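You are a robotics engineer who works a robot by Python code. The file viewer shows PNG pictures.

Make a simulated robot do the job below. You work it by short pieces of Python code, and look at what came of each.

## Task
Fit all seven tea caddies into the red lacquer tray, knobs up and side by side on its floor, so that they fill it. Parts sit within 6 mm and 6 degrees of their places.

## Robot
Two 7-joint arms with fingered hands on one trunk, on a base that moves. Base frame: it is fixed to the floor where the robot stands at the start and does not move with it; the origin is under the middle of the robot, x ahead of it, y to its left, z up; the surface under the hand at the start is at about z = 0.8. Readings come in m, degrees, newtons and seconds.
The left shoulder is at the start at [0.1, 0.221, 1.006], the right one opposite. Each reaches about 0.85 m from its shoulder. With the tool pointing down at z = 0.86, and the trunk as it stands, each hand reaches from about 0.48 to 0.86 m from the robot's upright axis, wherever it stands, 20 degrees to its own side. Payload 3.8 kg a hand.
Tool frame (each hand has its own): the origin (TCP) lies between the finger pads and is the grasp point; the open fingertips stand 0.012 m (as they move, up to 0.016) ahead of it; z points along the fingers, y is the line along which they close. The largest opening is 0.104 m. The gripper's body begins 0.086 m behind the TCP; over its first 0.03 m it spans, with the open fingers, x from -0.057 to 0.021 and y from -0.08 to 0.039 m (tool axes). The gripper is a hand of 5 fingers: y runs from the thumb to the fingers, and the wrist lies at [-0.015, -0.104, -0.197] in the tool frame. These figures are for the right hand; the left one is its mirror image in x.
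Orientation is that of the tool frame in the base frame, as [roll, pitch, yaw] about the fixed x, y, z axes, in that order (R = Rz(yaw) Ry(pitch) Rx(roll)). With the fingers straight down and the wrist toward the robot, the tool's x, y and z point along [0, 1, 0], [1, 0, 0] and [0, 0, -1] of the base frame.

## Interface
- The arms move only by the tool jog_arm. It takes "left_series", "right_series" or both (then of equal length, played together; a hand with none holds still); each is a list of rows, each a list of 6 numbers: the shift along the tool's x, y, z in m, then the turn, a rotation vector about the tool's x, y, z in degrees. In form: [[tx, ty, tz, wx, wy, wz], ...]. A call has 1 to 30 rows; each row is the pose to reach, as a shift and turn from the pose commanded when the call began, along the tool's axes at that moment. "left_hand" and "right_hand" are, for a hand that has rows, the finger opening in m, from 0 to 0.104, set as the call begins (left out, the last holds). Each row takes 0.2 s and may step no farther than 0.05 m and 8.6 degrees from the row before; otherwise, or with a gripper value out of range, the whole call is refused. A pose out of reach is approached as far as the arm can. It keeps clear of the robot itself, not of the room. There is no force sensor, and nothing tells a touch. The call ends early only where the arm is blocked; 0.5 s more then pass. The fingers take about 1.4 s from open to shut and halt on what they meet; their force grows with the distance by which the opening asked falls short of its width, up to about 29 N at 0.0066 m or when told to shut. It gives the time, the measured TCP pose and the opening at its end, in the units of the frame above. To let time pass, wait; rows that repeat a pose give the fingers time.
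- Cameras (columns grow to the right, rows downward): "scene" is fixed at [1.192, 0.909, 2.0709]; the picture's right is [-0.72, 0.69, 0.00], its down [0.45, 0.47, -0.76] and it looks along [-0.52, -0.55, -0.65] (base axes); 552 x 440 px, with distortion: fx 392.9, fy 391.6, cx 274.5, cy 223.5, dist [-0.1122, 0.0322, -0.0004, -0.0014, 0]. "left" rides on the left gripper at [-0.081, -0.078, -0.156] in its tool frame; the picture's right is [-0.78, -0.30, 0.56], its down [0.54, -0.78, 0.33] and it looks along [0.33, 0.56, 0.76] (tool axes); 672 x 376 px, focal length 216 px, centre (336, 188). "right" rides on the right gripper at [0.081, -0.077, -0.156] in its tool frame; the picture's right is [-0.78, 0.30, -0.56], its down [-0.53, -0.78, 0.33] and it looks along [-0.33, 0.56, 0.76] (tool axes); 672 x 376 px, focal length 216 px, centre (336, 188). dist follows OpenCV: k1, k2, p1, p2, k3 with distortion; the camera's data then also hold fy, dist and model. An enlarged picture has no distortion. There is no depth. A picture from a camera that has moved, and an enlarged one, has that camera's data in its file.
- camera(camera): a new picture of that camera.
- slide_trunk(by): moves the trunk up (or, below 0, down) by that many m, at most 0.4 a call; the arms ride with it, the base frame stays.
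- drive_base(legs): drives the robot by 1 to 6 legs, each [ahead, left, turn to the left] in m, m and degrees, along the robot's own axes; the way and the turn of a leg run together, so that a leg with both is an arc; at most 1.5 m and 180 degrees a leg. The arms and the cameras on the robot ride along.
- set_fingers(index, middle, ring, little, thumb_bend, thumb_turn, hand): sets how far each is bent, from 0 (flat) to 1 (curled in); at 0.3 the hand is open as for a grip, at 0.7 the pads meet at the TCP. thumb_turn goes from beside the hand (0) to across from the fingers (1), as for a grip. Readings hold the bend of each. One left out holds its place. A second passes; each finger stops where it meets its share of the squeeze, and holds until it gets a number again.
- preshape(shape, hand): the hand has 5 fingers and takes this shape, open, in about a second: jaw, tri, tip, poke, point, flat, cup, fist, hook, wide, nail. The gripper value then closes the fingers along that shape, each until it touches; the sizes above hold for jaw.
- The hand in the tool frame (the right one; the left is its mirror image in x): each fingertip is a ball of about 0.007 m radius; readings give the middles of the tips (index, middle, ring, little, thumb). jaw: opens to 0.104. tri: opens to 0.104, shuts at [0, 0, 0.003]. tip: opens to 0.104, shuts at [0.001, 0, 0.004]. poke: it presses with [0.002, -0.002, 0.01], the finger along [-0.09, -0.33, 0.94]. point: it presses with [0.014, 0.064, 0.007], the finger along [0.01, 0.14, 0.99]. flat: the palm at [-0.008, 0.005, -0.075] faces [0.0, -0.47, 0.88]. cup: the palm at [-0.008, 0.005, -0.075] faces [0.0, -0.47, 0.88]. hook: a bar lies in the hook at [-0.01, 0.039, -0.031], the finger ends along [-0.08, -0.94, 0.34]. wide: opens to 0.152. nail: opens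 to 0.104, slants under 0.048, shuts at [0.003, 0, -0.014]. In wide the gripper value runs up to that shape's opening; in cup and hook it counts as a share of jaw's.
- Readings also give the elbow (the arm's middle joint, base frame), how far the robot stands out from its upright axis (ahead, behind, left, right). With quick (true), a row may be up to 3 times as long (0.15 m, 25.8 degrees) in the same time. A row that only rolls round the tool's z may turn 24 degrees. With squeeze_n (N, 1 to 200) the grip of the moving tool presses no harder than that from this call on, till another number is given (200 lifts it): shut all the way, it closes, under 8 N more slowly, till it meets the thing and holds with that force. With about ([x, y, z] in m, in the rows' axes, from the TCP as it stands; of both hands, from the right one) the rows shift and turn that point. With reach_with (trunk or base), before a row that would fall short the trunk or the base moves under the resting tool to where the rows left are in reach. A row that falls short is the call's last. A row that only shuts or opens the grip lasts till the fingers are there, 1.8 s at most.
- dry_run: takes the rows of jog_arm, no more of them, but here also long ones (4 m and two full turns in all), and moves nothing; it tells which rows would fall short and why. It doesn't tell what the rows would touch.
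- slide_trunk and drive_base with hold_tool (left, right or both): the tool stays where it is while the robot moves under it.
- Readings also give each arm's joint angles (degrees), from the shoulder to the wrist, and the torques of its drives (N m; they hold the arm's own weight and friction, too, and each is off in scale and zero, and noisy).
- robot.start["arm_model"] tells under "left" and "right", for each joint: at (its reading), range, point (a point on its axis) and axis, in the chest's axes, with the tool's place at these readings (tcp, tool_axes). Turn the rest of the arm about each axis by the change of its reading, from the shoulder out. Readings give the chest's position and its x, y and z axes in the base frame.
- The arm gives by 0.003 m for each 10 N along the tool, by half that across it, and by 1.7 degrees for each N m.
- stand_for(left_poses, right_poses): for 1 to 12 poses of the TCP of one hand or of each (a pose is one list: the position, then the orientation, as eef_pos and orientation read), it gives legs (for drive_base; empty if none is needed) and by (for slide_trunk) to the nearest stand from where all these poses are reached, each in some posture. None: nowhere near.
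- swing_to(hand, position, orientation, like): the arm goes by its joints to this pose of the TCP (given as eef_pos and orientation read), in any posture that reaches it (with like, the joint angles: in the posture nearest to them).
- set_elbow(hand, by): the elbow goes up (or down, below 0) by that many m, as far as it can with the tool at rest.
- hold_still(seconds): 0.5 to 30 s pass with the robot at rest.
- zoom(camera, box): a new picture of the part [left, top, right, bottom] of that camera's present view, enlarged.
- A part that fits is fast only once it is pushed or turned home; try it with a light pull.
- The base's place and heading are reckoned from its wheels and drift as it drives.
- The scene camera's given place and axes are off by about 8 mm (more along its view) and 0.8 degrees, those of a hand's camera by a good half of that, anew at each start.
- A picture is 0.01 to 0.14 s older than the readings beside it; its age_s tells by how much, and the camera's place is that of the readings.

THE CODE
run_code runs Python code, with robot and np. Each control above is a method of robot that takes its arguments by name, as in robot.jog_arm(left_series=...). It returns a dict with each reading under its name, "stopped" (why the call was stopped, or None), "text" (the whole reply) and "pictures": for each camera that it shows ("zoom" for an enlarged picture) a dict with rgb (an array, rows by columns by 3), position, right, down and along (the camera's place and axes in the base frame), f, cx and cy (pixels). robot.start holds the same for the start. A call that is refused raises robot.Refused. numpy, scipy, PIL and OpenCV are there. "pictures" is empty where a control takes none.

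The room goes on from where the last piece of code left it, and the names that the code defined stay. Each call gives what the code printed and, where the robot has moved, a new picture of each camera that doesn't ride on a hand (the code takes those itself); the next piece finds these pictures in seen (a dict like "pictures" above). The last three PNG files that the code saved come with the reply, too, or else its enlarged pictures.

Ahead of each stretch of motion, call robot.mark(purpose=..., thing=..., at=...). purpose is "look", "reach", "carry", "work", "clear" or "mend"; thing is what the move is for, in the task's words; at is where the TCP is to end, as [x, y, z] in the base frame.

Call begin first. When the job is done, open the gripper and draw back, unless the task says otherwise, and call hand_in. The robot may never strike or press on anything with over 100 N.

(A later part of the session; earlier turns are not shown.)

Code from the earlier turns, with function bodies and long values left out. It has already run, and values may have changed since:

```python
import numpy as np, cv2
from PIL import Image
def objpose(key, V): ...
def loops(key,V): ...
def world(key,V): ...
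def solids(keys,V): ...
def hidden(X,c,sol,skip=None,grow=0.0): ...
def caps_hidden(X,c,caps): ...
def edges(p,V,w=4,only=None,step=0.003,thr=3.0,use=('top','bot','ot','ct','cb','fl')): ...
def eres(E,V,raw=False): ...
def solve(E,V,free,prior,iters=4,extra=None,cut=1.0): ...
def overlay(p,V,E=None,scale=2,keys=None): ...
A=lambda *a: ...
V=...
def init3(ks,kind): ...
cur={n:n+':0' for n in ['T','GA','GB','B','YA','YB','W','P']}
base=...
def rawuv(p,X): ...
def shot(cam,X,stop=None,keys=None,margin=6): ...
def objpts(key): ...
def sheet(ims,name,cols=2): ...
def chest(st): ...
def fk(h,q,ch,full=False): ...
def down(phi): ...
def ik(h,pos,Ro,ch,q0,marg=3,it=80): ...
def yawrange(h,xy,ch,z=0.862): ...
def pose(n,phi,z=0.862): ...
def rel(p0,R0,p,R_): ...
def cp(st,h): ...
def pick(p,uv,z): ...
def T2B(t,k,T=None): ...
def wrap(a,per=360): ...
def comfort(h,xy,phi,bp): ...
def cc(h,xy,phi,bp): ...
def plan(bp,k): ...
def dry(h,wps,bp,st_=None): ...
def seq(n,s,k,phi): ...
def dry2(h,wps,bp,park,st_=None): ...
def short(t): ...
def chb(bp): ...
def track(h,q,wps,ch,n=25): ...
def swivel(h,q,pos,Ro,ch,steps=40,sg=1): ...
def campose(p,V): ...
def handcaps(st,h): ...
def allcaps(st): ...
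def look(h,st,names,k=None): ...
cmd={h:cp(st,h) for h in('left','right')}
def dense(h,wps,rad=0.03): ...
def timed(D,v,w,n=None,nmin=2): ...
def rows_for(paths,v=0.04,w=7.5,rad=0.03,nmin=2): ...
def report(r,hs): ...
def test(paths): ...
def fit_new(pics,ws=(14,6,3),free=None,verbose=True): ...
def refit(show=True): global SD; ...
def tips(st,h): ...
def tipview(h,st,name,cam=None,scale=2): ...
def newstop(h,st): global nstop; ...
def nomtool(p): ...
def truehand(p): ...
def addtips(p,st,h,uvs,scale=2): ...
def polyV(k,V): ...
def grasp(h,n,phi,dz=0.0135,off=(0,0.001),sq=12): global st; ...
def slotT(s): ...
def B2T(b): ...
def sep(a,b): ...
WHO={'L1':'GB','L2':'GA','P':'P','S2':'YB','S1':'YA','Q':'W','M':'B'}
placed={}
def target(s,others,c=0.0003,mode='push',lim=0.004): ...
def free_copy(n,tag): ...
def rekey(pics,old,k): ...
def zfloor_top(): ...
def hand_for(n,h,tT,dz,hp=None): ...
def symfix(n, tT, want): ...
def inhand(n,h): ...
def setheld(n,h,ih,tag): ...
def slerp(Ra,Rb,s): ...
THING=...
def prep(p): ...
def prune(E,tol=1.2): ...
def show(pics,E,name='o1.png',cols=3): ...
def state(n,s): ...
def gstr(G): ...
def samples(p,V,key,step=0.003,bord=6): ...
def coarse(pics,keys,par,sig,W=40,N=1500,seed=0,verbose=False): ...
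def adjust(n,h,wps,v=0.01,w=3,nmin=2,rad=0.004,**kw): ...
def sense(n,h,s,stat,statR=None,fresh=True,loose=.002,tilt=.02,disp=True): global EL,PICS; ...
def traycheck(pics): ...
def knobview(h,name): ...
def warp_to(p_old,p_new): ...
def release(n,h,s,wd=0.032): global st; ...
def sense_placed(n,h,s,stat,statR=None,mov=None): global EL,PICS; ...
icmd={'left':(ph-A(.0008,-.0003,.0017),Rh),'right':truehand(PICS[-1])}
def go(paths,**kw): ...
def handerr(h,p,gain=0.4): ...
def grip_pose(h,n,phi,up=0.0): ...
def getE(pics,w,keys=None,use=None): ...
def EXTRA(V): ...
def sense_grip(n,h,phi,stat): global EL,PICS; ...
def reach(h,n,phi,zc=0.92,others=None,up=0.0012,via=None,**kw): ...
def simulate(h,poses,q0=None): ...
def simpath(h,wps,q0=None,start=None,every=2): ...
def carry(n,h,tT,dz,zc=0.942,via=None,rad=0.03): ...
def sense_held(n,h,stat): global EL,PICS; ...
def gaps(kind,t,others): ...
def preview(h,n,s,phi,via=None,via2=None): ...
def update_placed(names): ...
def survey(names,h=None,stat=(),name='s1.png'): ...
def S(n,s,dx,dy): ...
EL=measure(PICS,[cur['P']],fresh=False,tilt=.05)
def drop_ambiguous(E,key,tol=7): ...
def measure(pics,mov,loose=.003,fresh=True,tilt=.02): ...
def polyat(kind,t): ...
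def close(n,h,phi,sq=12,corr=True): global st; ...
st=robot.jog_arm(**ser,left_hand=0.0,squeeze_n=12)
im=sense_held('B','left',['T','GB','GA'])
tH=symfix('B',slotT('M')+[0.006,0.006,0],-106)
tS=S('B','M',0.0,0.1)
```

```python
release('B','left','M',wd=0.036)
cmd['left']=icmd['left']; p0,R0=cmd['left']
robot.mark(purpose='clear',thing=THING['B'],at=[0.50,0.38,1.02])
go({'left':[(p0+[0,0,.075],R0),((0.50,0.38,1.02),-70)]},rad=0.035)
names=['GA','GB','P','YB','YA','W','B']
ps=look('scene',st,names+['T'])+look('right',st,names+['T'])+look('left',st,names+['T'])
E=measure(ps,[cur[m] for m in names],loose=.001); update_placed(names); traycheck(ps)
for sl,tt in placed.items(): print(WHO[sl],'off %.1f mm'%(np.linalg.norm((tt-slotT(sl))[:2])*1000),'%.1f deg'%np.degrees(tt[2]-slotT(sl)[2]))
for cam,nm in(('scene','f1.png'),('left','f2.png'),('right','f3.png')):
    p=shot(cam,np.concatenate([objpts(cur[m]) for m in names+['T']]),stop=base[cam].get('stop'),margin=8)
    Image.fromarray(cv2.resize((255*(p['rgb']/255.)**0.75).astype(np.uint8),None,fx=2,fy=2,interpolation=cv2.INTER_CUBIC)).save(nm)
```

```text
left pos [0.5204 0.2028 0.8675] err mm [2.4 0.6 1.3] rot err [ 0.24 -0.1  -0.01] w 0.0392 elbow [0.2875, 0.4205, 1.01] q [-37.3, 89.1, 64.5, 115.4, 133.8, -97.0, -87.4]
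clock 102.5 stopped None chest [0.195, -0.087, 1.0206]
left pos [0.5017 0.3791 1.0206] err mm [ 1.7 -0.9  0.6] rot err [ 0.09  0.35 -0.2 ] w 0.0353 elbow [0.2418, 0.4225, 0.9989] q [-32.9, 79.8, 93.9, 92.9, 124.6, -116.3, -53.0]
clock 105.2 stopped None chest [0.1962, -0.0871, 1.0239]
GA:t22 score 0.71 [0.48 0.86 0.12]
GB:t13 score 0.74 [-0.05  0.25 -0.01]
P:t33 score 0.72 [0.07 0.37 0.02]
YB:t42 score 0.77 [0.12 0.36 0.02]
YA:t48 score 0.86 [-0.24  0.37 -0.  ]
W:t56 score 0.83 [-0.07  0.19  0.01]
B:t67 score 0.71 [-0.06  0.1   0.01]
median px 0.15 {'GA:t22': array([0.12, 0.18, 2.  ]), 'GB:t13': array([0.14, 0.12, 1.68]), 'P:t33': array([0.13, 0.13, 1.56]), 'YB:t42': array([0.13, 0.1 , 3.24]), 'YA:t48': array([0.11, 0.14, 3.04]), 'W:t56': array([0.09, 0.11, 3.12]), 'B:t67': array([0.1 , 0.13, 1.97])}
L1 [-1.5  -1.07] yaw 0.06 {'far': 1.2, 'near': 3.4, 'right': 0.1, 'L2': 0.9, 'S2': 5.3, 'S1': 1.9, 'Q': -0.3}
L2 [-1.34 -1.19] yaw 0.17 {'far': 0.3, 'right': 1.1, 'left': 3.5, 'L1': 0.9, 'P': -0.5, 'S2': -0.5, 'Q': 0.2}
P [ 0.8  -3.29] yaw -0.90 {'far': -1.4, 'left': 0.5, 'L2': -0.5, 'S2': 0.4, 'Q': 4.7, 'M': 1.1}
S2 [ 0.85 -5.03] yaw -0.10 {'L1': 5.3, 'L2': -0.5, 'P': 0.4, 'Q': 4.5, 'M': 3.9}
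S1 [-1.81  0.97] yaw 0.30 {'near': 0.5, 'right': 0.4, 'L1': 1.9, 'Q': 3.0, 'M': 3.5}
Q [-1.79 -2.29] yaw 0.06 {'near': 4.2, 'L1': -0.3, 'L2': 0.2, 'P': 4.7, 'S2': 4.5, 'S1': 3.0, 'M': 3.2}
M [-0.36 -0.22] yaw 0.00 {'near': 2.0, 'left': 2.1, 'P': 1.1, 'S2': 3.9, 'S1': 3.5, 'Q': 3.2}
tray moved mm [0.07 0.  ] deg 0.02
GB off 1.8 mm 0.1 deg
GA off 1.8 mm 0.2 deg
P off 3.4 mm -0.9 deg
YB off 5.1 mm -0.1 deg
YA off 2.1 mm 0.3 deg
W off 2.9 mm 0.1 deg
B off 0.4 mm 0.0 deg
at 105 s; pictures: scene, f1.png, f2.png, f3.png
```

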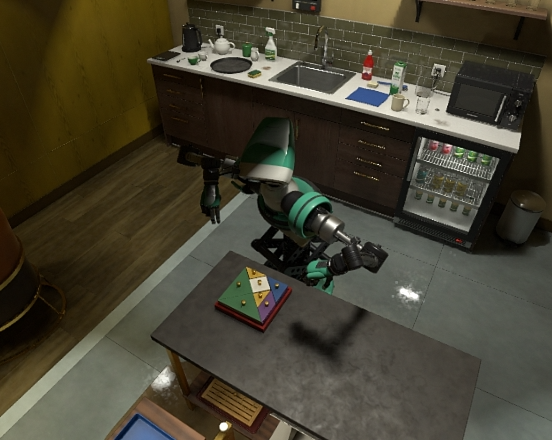

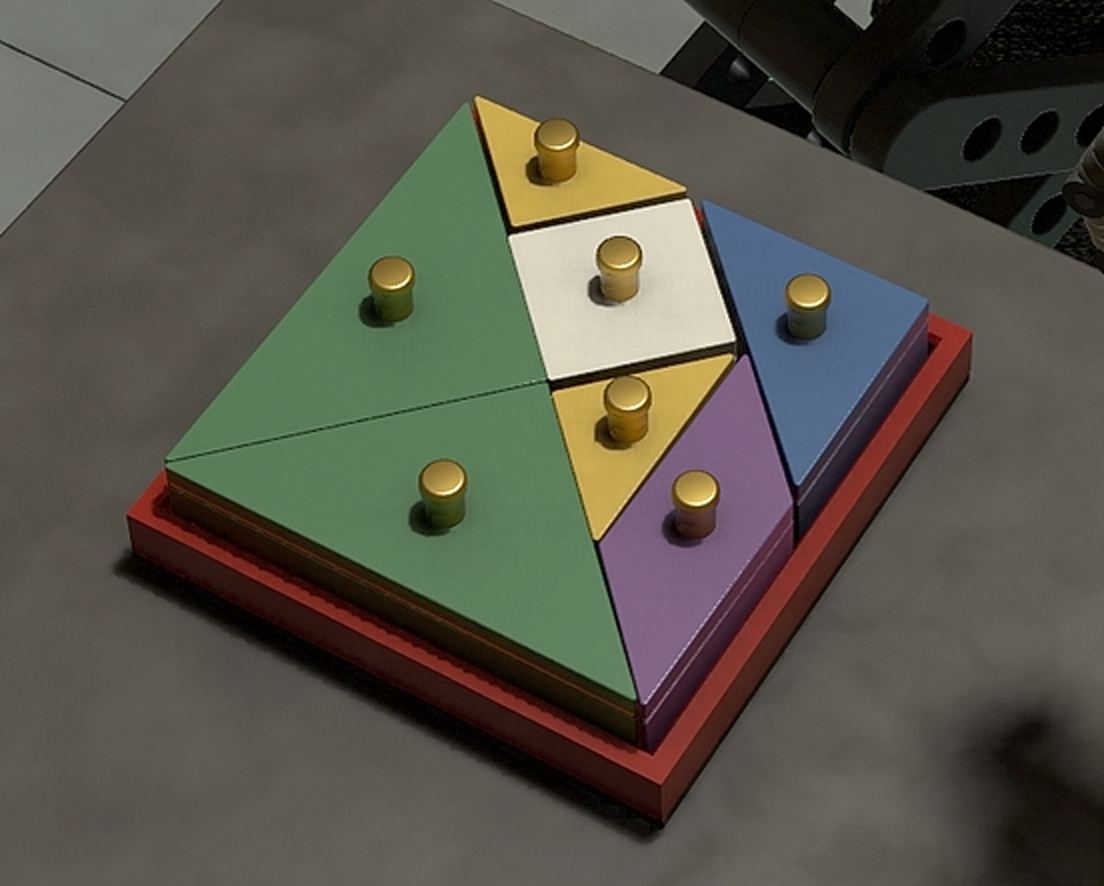

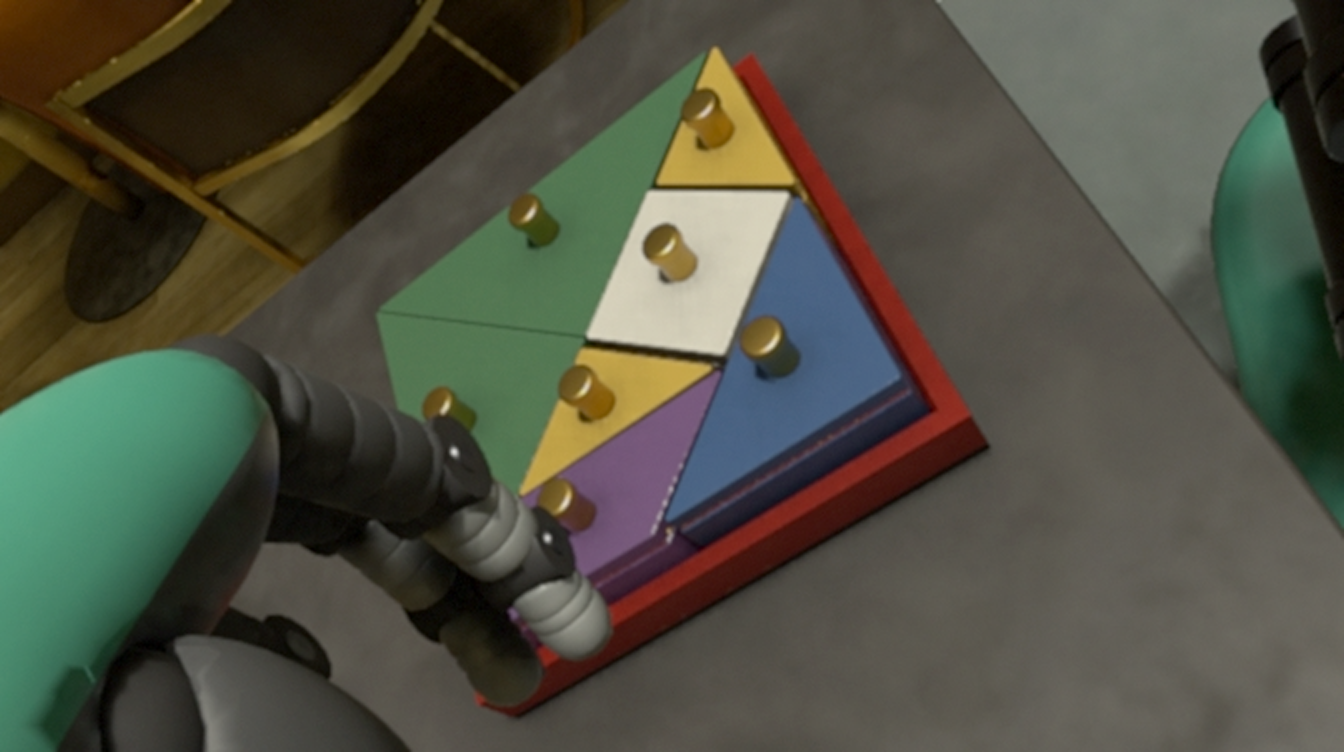

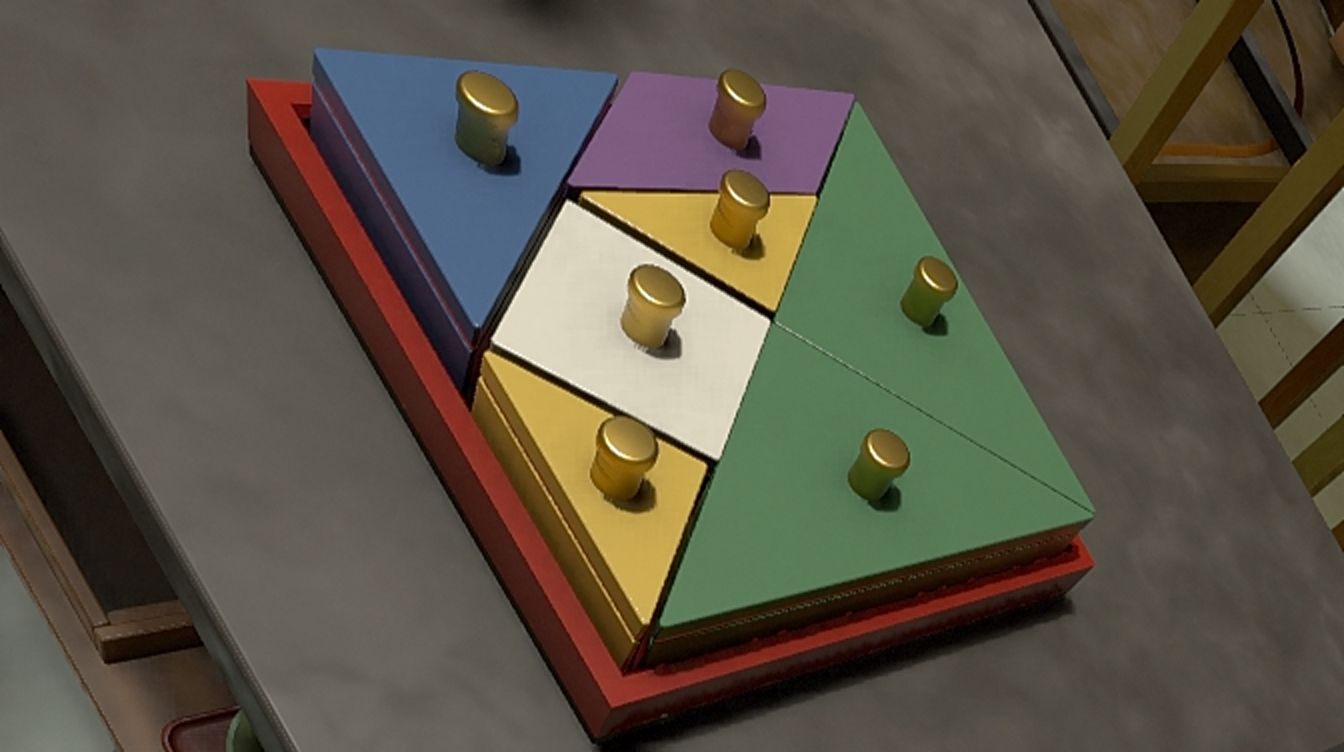

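```python
for m in names:
    k=cur[m]; V[m+':z']=np.r_[V[k][:2],zfloor_top(),V[k][2],0,0]
    Es=[dict(e,key=m+':z') for e in E if e['key']==k]
    sd,med=solve(Es,V,[m+':z'],{m+':z':(V[m+':z'].copy(),[.003]*3+[.03]*3)},iters=3,cut=0.7); v=V[m+':z']
    tt=B2T(np.r_[v[:2],v[3]]); sl=[a for a,b in WHO.items() if b==m][0]
    print(m,'height %.1f mm'%((v[2]-zfloor_top())*1000),'tilt',np.degrees(v[4:]).round(1),'off %.1f mm'%(np.linalg.norm((tt-slotT(sl))[:2])*1000))
print(st['left_gripper_width'],st['right_gripper_width'],st['left_eef_pos'],st['right_eef_pos'])
```

```text
GA height 0.0 mm tilt [0.1 0.1] off 1.8 mm
GB height -0.0 mm tilt [0.2 0. ] off 1.9 mm
P height -0.0 mm tilt [-0.1 -0. ] off 3.4 mm
YB height 0.0 mm tilt [ 0. -0.] off 5.1 mm
YA height -0.0 mm tilt [-0.  -0.2] off 2.0 mm
W height 0.1 mm tilt [-0.1 -0.1] off 2.9 mm
B height 0.0 mm tilt [-0.  -0.1] off 0.4 mm
0.0353 0.031 [0.5017, 0.3791, 1.0206] [0.5296, -0.1478, 1.0111]
at 105 s; pictures: none, as the robot has not moved
```

Request:
hand_in()

```text
Handed in.
```

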